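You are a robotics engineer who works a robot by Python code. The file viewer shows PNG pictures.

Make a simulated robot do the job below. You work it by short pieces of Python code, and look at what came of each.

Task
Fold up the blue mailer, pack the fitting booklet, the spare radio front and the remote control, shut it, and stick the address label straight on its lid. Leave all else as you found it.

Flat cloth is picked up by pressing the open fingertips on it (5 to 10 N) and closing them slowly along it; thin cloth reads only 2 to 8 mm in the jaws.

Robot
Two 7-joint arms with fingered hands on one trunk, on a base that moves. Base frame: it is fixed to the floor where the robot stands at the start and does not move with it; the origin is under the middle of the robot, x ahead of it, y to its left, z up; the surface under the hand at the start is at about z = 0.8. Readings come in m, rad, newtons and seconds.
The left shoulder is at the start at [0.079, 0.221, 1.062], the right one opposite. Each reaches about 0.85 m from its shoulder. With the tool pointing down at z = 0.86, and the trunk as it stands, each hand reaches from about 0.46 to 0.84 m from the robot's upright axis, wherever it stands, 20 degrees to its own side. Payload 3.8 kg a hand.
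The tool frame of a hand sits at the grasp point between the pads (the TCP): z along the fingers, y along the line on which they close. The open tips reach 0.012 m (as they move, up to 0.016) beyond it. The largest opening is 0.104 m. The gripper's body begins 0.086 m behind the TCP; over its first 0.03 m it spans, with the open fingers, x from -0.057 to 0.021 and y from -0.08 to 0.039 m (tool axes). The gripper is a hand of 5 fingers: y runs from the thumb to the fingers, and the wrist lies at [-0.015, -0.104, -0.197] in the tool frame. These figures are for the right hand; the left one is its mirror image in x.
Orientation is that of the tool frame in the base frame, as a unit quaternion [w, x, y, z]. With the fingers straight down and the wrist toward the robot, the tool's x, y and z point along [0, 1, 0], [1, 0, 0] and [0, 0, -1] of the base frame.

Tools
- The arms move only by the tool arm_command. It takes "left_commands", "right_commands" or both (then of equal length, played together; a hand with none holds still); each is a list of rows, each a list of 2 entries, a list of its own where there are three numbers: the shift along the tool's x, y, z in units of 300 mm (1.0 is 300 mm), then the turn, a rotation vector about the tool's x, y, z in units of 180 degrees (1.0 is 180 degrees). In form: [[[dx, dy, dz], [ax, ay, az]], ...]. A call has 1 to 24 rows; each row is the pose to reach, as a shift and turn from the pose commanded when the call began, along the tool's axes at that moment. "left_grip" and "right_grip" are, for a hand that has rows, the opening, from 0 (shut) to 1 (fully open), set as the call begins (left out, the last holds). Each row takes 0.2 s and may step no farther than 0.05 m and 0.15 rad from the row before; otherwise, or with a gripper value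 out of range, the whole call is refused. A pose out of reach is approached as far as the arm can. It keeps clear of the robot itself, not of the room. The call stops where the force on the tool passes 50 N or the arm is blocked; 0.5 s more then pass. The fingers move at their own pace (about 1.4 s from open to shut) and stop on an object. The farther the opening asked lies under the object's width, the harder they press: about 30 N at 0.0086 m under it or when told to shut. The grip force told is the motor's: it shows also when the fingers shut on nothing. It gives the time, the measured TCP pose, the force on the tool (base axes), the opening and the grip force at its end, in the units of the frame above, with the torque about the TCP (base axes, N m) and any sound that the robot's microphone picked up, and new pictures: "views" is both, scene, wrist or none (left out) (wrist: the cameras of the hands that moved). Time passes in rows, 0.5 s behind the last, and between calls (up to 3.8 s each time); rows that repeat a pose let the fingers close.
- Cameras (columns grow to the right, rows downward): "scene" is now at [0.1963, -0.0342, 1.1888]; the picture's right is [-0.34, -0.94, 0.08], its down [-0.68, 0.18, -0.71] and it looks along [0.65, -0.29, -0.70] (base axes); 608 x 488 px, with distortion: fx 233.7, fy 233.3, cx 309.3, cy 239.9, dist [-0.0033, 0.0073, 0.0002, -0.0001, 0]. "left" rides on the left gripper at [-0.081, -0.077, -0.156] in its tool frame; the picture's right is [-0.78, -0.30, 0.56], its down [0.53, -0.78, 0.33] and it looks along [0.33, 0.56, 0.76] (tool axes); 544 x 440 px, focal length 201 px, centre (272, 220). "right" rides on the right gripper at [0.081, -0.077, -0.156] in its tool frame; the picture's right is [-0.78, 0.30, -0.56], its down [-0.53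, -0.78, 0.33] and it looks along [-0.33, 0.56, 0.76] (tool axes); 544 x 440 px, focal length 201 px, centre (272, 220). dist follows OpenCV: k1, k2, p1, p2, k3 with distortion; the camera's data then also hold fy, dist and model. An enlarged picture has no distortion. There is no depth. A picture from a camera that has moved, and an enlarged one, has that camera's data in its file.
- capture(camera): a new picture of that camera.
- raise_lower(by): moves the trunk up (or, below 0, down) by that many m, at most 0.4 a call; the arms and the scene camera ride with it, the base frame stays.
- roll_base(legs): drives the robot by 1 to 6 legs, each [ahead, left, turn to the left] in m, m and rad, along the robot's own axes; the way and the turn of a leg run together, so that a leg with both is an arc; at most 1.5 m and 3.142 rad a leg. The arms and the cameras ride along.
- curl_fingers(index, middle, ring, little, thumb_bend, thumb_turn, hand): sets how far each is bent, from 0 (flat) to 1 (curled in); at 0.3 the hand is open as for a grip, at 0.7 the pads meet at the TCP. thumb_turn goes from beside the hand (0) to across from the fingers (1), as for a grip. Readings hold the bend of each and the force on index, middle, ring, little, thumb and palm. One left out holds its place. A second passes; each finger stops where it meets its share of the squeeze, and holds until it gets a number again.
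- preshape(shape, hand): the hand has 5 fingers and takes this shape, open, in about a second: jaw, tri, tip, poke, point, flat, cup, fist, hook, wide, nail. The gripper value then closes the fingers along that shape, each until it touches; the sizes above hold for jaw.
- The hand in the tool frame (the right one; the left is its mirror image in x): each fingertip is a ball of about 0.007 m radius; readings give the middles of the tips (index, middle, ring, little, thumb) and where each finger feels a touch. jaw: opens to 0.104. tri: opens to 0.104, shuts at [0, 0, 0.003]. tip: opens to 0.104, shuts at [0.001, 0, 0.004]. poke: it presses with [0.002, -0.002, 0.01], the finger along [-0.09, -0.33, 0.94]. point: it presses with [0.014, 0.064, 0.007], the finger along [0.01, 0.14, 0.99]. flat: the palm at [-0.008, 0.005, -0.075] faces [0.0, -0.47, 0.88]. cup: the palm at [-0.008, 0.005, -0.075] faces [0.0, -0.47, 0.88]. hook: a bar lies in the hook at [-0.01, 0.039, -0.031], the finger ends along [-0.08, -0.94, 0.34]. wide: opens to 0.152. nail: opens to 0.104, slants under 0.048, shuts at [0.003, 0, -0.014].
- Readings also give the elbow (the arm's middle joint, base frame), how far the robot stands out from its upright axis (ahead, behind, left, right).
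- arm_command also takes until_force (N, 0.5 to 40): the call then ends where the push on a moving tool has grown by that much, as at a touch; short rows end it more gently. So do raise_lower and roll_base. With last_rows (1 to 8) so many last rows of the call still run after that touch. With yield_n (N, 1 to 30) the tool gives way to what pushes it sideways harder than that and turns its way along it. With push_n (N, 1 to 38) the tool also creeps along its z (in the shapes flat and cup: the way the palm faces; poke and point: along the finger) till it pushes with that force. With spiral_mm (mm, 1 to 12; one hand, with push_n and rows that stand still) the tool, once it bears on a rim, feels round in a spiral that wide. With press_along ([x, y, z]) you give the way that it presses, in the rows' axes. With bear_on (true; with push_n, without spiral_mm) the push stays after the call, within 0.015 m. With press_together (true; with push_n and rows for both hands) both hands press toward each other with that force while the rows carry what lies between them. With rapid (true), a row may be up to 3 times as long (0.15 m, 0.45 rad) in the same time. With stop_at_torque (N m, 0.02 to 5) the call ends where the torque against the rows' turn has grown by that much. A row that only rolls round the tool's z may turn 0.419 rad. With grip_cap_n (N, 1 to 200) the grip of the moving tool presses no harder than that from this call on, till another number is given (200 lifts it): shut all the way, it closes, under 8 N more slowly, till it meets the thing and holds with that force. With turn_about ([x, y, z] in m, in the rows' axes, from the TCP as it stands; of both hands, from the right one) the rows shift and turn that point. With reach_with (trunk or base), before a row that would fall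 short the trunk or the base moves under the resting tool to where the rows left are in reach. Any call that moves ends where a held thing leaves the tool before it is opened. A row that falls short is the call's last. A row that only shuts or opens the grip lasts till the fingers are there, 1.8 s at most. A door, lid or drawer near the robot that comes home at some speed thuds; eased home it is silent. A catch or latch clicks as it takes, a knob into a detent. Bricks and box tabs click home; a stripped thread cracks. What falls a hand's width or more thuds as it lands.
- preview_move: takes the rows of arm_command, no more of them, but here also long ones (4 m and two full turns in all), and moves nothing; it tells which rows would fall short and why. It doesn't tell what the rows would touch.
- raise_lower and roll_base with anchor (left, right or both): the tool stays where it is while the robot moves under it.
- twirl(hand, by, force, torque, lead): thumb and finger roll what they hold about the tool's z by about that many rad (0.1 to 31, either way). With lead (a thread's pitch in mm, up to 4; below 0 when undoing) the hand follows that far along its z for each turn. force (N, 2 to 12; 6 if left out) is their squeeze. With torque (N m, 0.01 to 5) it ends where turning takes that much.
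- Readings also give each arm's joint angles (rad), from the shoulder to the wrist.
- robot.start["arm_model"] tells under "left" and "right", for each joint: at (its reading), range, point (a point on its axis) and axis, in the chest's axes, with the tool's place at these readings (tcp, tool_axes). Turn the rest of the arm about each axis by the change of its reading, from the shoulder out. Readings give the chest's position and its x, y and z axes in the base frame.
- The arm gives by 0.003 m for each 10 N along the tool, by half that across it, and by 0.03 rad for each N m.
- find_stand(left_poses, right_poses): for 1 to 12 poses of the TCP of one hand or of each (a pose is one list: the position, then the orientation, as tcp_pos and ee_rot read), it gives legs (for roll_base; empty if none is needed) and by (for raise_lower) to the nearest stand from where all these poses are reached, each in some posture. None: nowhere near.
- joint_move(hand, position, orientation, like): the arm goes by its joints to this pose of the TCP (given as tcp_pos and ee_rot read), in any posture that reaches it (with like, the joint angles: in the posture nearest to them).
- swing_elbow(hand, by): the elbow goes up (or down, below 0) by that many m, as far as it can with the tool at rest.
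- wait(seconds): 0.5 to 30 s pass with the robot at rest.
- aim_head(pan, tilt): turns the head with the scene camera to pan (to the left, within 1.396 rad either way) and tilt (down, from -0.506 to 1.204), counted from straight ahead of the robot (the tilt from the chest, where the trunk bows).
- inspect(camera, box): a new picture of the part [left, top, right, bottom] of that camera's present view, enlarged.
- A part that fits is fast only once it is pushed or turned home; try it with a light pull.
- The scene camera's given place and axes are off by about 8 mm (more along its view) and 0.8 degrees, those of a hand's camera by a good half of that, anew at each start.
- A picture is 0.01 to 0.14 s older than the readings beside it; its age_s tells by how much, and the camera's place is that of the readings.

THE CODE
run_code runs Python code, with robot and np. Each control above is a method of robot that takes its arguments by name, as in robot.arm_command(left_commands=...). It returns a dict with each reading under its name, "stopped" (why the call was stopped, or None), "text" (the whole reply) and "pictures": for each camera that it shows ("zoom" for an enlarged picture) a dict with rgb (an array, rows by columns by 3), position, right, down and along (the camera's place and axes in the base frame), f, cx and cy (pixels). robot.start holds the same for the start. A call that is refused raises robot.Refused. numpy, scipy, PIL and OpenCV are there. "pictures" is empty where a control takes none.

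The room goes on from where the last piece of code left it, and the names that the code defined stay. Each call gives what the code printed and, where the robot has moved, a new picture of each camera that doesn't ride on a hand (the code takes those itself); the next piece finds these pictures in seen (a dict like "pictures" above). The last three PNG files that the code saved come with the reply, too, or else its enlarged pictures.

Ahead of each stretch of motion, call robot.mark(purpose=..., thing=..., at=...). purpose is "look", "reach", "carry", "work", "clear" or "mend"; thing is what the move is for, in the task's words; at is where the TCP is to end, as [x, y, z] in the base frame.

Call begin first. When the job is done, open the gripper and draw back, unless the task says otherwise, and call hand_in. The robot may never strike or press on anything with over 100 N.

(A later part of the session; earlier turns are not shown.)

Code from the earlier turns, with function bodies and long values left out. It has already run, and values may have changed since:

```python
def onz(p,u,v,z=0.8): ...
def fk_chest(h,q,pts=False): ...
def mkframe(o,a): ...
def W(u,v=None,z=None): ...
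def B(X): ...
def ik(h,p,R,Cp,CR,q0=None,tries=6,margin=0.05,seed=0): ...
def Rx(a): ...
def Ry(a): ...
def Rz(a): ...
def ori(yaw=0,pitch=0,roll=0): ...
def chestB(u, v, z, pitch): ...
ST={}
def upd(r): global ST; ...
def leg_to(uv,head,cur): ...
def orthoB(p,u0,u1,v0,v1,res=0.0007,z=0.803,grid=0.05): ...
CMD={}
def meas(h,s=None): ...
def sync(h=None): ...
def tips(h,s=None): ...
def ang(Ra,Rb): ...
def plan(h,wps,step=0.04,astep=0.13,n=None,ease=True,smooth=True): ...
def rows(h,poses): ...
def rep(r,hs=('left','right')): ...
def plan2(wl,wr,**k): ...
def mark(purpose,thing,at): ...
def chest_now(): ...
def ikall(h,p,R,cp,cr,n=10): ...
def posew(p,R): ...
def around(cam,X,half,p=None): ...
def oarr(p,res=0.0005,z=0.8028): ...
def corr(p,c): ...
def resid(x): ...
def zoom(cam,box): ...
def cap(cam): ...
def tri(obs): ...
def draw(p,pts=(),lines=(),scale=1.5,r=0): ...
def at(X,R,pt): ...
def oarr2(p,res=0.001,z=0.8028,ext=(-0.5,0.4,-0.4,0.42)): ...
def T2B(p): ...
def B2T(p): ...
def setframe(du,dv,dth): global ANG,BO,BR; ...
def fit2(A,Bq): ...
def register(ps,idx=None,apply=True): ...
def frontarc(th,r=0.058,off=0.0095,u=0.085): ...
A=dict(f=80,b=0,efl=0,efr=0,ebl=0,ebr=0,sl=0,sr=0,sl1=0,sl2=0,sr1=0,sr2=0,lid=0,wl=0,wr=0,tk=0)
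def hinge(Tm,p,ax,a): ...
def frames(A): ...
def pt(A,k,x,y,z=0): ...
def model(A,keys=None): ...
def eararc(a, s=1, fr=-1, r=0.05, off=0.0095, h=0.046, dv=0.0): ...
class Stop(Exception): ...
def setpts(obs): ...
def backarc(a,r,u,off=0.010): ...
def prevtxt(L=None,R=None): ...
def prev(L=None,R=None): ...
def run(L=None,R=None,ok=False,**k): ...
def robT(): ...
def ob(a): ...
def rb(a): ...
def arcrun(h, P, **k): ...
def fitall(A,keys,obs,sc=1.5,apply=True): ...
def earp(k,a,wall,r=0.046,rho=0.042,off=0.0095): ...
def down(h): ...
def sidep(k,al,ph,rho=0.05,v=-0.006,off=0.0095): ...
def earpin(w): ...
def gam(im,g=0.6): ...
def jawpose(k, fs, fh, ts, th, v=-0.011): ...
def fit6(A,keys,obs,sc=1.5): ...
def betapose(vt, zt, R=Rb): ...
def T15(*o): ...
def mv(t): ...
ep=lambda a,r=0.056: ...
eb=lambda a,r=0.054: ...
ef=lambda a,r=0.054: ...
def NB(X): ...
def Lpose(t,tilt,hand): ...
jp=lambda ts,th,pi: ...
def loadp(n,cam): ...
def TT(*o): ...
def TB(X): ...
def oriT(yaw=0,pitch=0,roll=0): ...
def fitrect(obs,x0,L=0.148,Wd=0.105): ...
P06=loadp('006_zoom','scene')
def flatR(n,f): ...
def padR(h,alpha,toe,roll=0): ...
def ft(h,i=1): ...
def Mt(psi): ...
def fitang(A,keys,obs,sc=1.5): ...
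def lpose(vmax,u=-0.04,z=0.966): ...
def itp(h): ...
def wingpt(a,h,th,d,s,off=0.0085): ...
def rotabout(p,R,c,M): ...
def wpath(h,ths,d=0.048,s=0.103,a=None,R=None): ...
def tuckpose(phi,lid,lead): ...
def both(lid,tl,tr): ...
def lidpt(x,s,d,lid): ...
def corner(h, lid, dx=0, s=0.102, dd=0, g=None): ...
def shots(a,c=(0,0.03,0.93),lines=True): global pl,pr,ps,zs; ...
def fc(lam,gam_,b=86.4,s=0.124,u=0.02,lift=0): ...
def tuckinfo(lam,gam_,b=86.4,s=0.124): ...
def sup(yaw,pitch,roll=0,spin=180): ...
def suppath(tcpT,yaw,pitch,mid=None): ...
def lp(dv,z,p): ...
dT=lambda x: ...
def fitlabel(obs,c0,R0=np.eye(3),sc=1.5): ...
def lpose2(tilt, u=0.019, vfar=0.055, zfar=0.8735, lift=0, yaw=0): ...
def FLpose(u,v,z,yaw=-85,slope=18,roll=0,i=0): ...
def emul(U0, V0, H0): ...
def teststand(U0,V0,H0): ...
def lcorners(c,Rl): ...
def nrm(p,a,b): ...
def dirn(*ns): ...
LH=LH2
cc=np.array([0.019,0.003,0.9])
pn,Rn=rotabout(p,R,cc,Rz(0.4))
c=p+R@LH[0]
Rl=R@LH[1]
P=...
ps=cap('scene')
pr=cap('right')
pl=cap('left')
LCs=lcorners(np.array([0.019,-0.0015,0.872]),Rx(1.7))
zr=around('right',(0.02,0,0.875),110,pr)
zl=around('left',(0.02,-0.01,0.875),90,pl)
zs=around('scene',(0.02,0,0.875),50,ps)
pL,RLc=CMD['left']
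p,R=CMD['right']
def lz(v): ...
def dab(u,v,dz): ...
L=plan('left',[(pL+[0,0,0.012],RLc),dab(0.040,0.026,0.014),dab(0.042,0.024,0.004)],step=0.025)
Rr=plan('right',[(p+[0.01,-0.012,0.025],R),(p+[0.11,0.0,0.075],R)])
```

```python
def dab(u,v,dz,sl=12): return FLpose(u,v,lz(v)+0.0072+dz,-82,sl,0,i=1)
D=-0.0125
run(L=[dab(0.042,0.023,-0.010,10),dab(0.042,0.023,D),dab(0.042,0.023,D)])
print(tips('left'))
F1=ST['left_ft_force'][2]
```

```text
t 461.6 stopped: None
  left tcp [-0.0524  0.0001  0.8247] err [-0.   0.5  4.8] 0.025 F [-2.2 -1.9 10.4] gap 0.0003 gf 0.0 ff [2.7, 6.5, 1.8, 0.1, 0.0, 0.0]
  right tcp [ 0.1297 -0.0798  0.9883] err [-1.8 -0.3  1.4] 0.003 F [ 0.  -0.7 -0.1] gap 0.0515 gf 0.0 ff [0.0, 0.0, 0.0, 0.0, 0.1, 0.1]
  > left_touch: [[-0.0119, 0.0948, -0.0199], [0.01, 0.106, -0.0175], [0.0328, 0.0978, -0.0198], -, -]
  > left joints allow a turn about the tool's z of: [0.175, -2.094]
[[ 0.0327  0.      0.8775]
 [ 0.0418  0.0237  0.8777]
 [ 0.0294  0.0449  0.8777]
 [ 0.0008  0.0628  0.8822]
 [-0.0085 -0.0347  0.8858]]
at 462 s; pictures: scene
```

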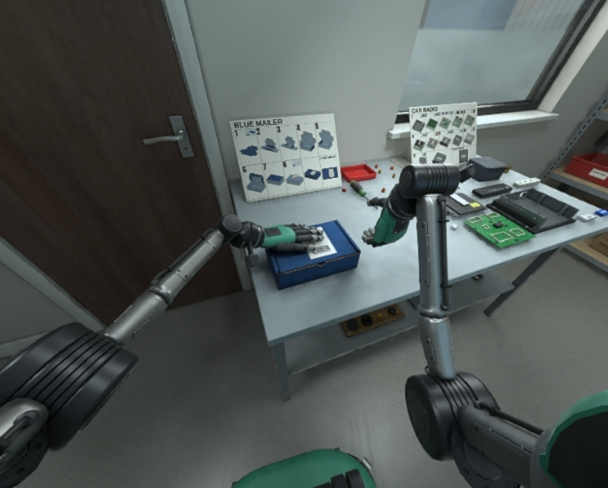

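```python
spots=[(0.042,0.023),(0.043,-0.022),(0.008,-0.022),(0.008,0.023)]
for (u0,v0),(u1,v1) in zip(spots[:-1],spots[1:]):
    P=[dab(u0,v0,0.004),dab((u0+u1)/2,(v0+v1)/2,0.011),dab(u1,v1,0.006),dab(u1,v1,-0.006),dab(u1,v1,D),dab(u1,v1,D)]
    try: r=run(L=P,quiet=True)
    except Stop as e:
        if 'held thing' not in str(e): raise
        r=run(L=plan('left',[P[1]],ease=False)+P[2:],quiet=True)
    print(np.round(r['left_ft_force'],1),r['left_finger forces'],tips('left')[1],[l for l in r['text'].split('\n') if 'heard' in l])
mark('clear','address label',(-0.22,-0.05,0.94))
u,v=spots[-1]
arcrun('left',plan('left',[dab(u,v,0.025),FLpose(-0.17,-0.02,1.0,-62,18,0,i=1)]))
ps=cap('scene');pr=cap('right');pl=cap('left')
zr=around('right',(0.02,0,0.875),110,pr);draw(zr,pts=LCs).save('b.png')
zl=around('left',(0.0,-0.0,0.865),70,pl);draw(zl,pts=LCs).save('c.png')
zs=around('scene',(0.0,0,0.86),66,ps);draw(zs,pts=LCs).save('a.png')
```

```text
[2.3 2.7 8.9] [0.5, 6.6, 2.1, 0.0, 0.0, 0.0] [ 0.0412 -0.0181  0.8751] []
[-1.5  3.  10.3] [1.5, 6.8, 1.2, 0.1, 0.0, 0.0] [ 0.0084 -0.0255  0.8756] []
[-0.8  1.5 11.3] [0.4, 9.6, 1.1, 0.0, 0.0, 0.1] [0.0084 0.025  0.8782] []
t 469.0 stopped: None
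  left tcp [-0.2521 -0.0761  0.963 ] err [2.4 0.2 0.1] 0.016 F [ 0.2  0.1 -0.6] gap 0.0961 gf 0.1 ff [0.0, 0.1, 0.0, 0.1, 0.0, 0.1]
  right tcp [ 0.1306 -0.0787  0.987 ] err [-1.   0.8  0.1] 0.003 F [ 0.7 -0.2 -0.1] gap 0.0515 gf 0.0 ff [0.1, 0.0, 0.0, 0.1, 0.0, 0.0]
  > left joints allow a turn about the tool's z of: [2.967, -1.571]
at 469 s; pictures: scene, b.png, c.png, a.png
```

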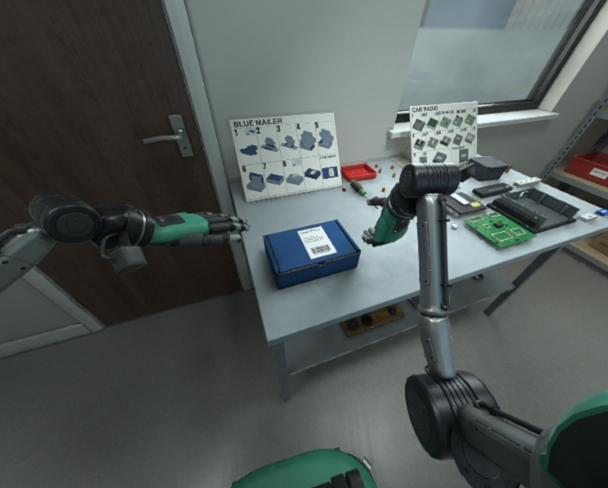

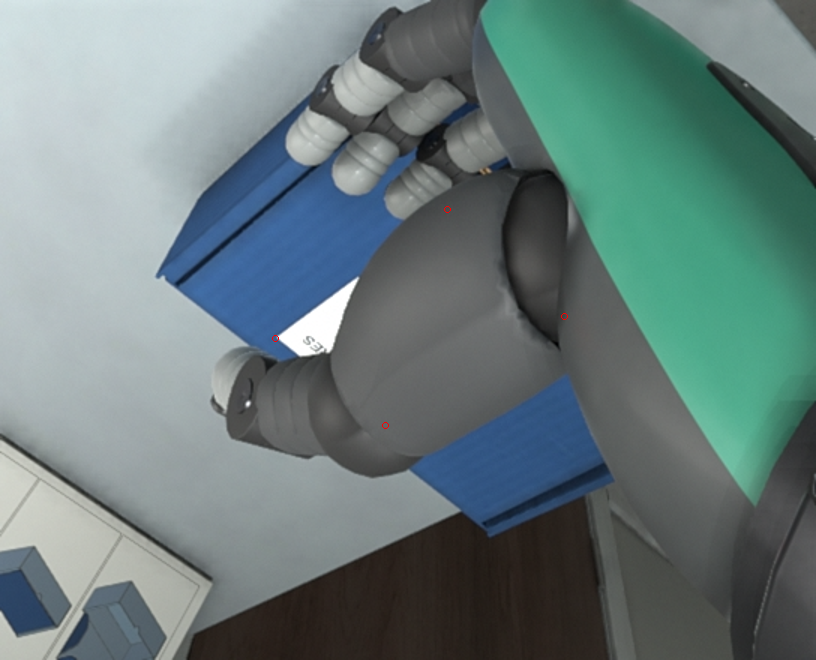

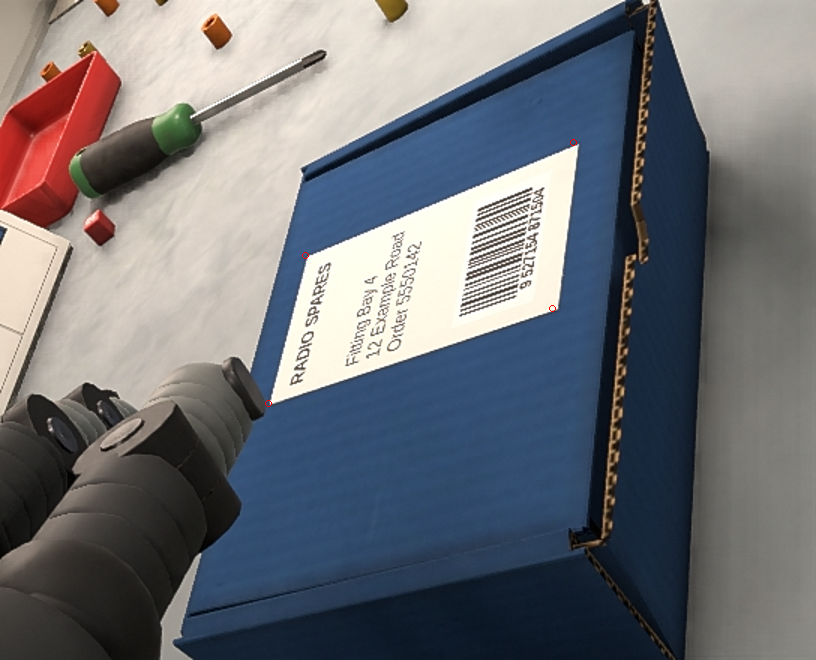

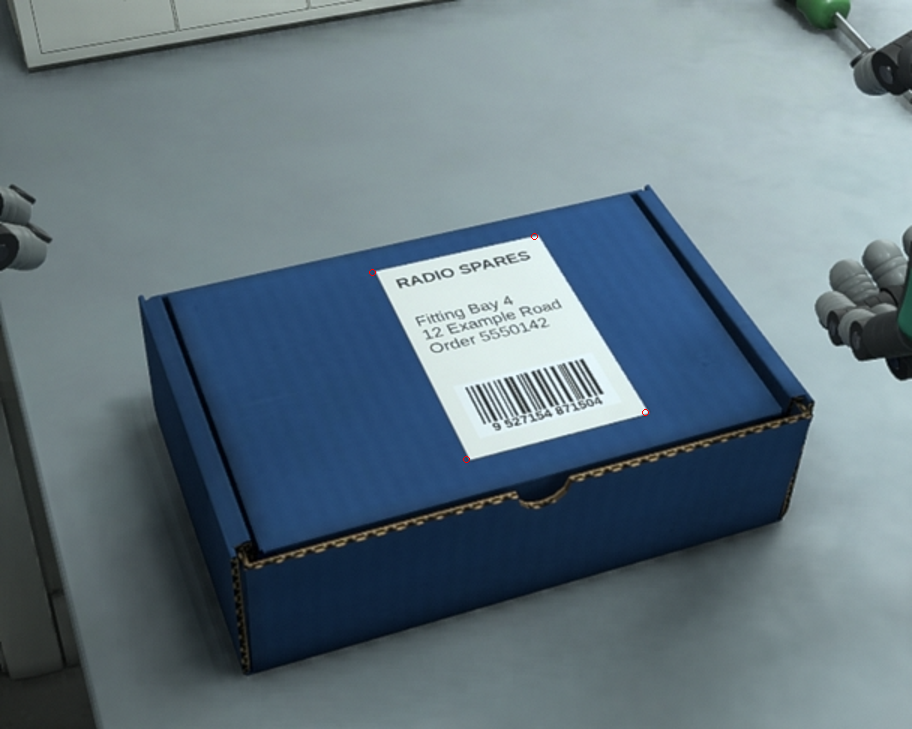

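```python
p,R=CMD['right'];P=plan('right',[(p+[0.10,0.0,0.04],R)],n=4)
mark('clear','blue mailer',P[-1][0])
run(R=P,rg=1.0)
q=lambda x,y,z=0.8715:B(onz(zs,(x+.5)/1.5-.5,(y+.5)/1.5-.5,z))
bl,br,fr,fl=q(376,271,0.8735),q(538,236,0.8735),q(647,412,0.870),q(471,460,0.870)
lb,rb,rf,lf=q(169,296,0.874),q(631,193,0.874),q(783,412,0.869),q(259,552,0.869)
an=lambda a,b:round(float(np.degrees(np.arctan2((b-a)[1],(b-a)[0]))),1)
print('label',an(bl,br),an(fl,fr),an(fl,bl),an(fr,br),'centre',(bl+br+fr+fl)/4)
print('lid',an(lb,rb),an(lf,rf),an(lf,lb),an(rf,rb),'centre',(lb+rb+rf+lf)/4)
ps=cap('scene')
z1=around('scene',T2B((0.8,0.12,0.83)),75,ps);gam(draw(z1,pts=[T2B((0.833,0.215,0.873))]),0.85).save('a.png')
z2=around('scene',(0,0,0.86),66,ps);draw(z2).save('b.png')
# black radio front: corners in the early picture against now
for px in ((447,385),(412,327),(70,303)): print(B2T(B(onz(P06,(px[0]+.5)/1.5-.5,(px[1]+.5)/1.5-.5,0.822))))
RF=[B(onz(P06,(px[0]+.5)/1.5-.5,(px[1]+.5)/1.5-.5,0.822)) for px in ((447,385),(412,327),(70,303),(85,362))]
z3=around('scene',np.mean(RF,0),35,ps);gam(draw(z3,pts=RF),0.8).save('c.png')
```

```text
t 470.3 stopped: None
  left tcp [-0.2521 -0.0759  0.9627] err [ 2.5  0.4 -0.2] 0.02 F [ 0.4 -0.6  0.4] gap 0.0961 gf 0.0 ff [0.1, 0.0, 0.0, 0.0, 0.0, 0.0]
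  right tcp [ 0.2302 -0.0794  1.0266] err [-1.3  0.1 -0.3] 0.003 F [-0.3  0.5 -0.3] gap 0.0978 gf 0.1 ff [0.1, 0.0, 0.0, 0.1, 0.0, 0.0]
  > right joints allow a turn about the tool's z of: [0.349, -2.793]
label -0.8 0.5 89.8 89.7 centre [ 0.0204 -0.0015  0.8718]
lid 0.1 -0.3 89.5 89.6 centre [ 0.0025 -0.003   0.8715]
[0.8791 0.113  0.822 ]
[0.8807 0.1594 0.822 ]
[0.6979 0.1585 0.822 ]
at 470 s; pictures: scene, a.png, b.png, c.png
```

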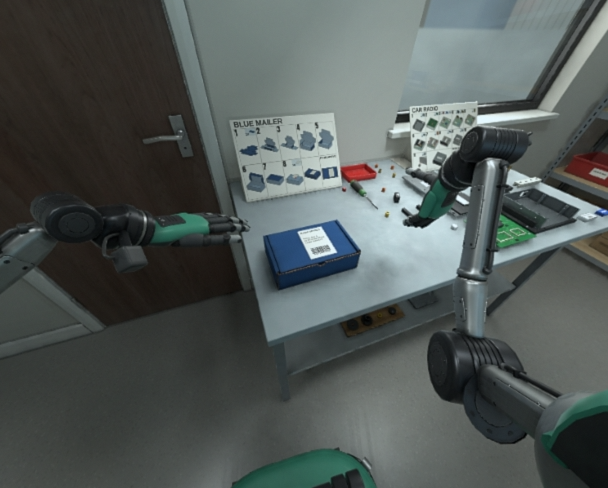

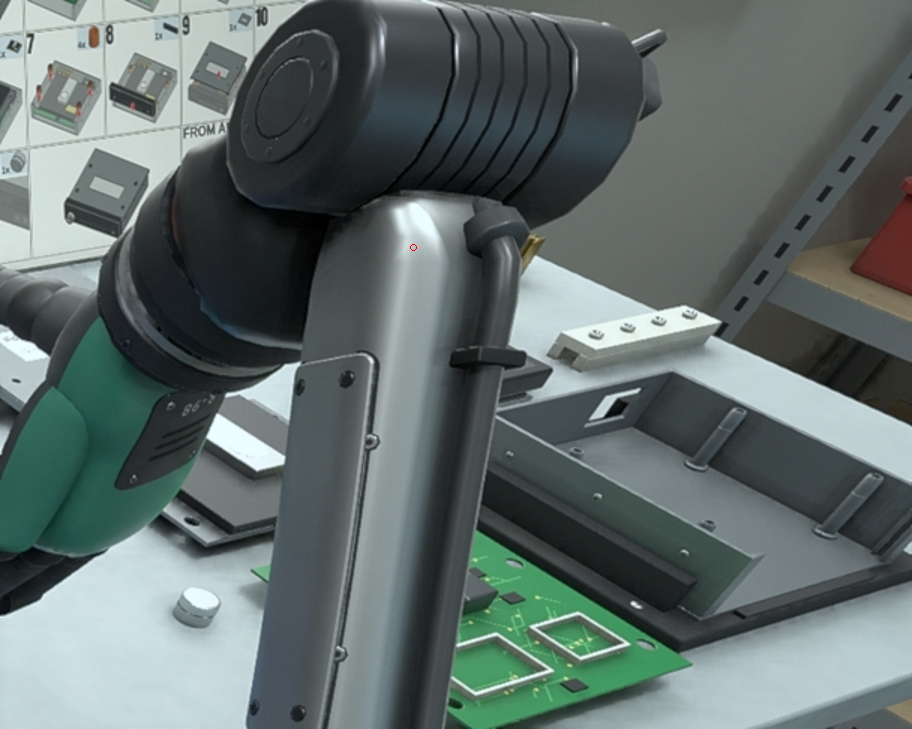

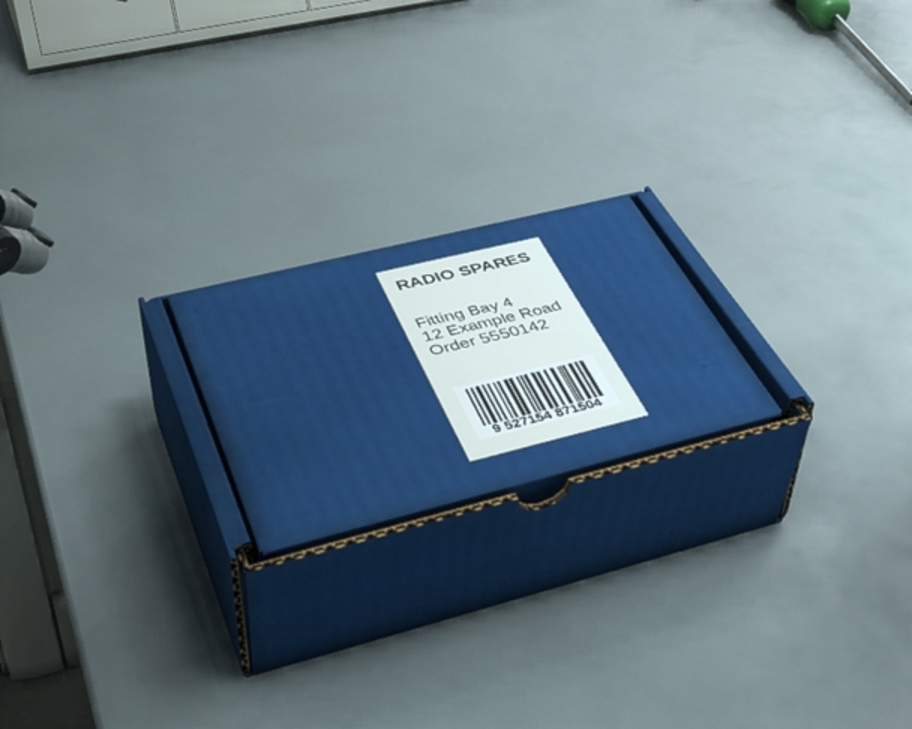

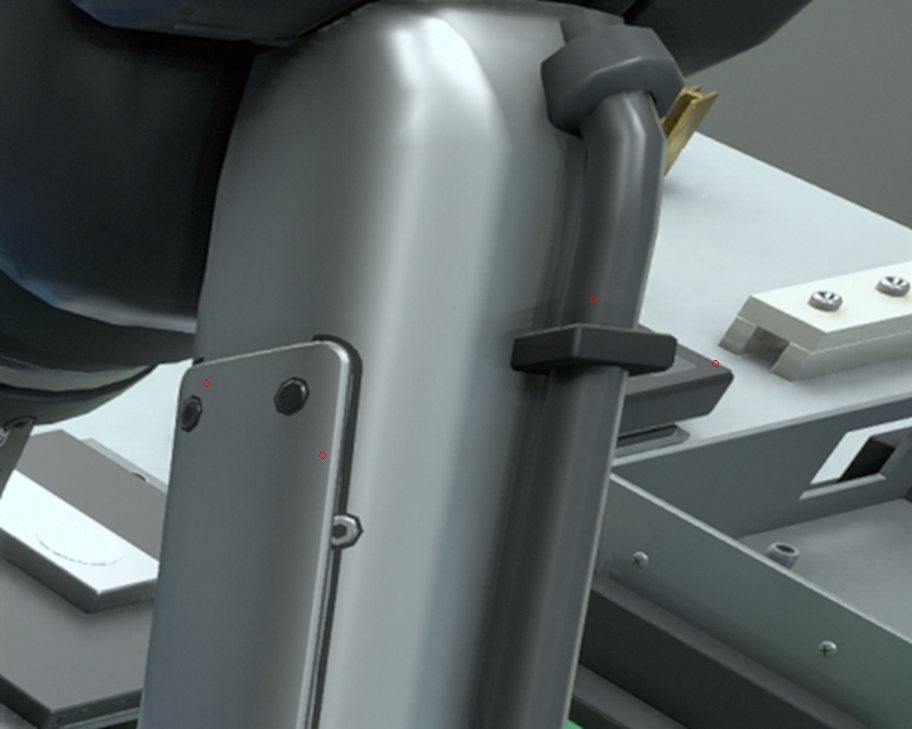

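```python
r = robot.capture(camera="scene")
from PIL import Image
p = r["pictures"]["scene"]
im = Image.fromarray(np.asarray(p["rgb"]).astype(np.uint8))
im.resize((im.width*2, im.height*2), Image.LANCZOS).save("final_scene.png")
print(r["text"][:1500])
```

```text
taken
at 470 s; pictures: final_scene.png
```

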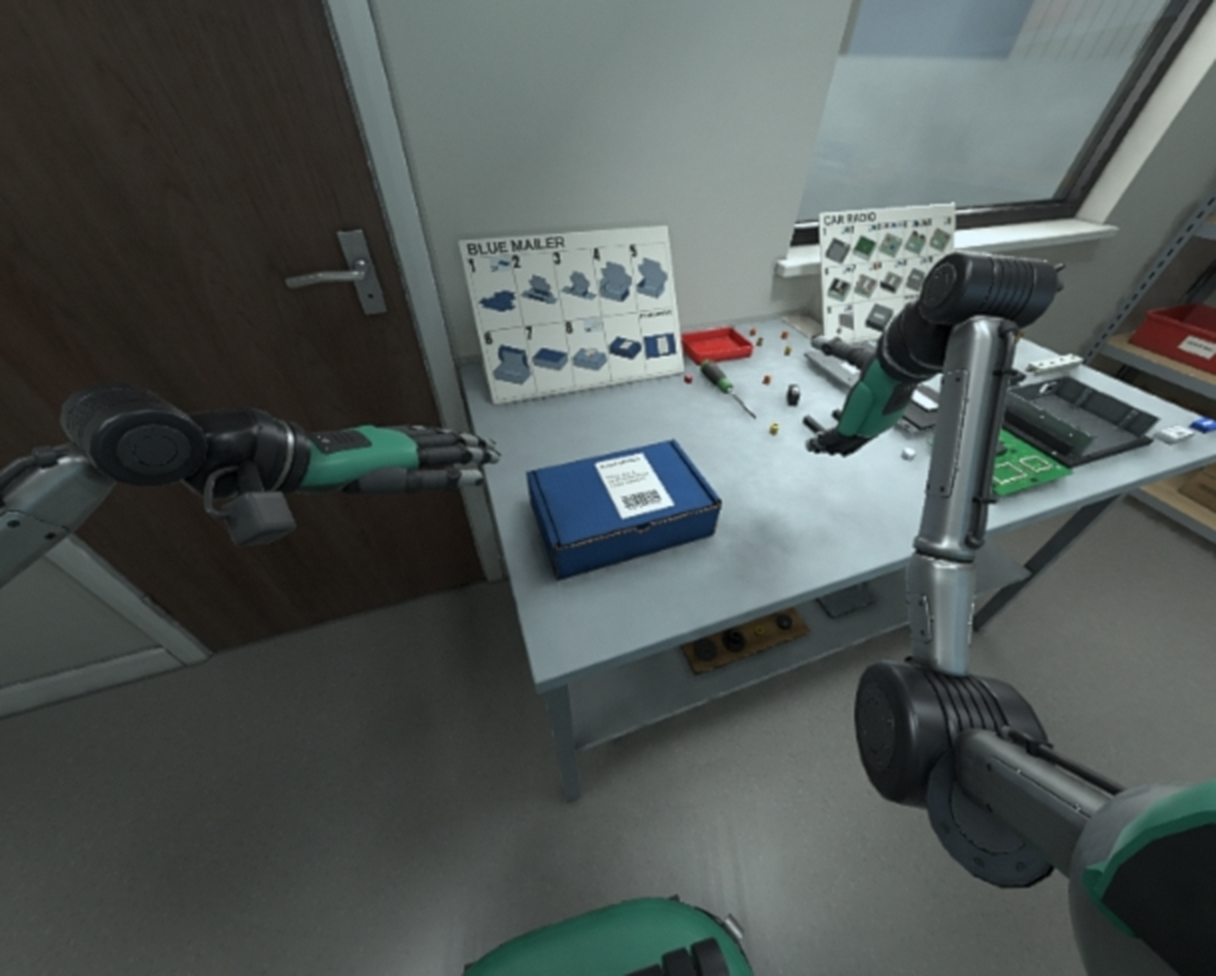

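Request:
hand_in()

```text
Handed in.
```

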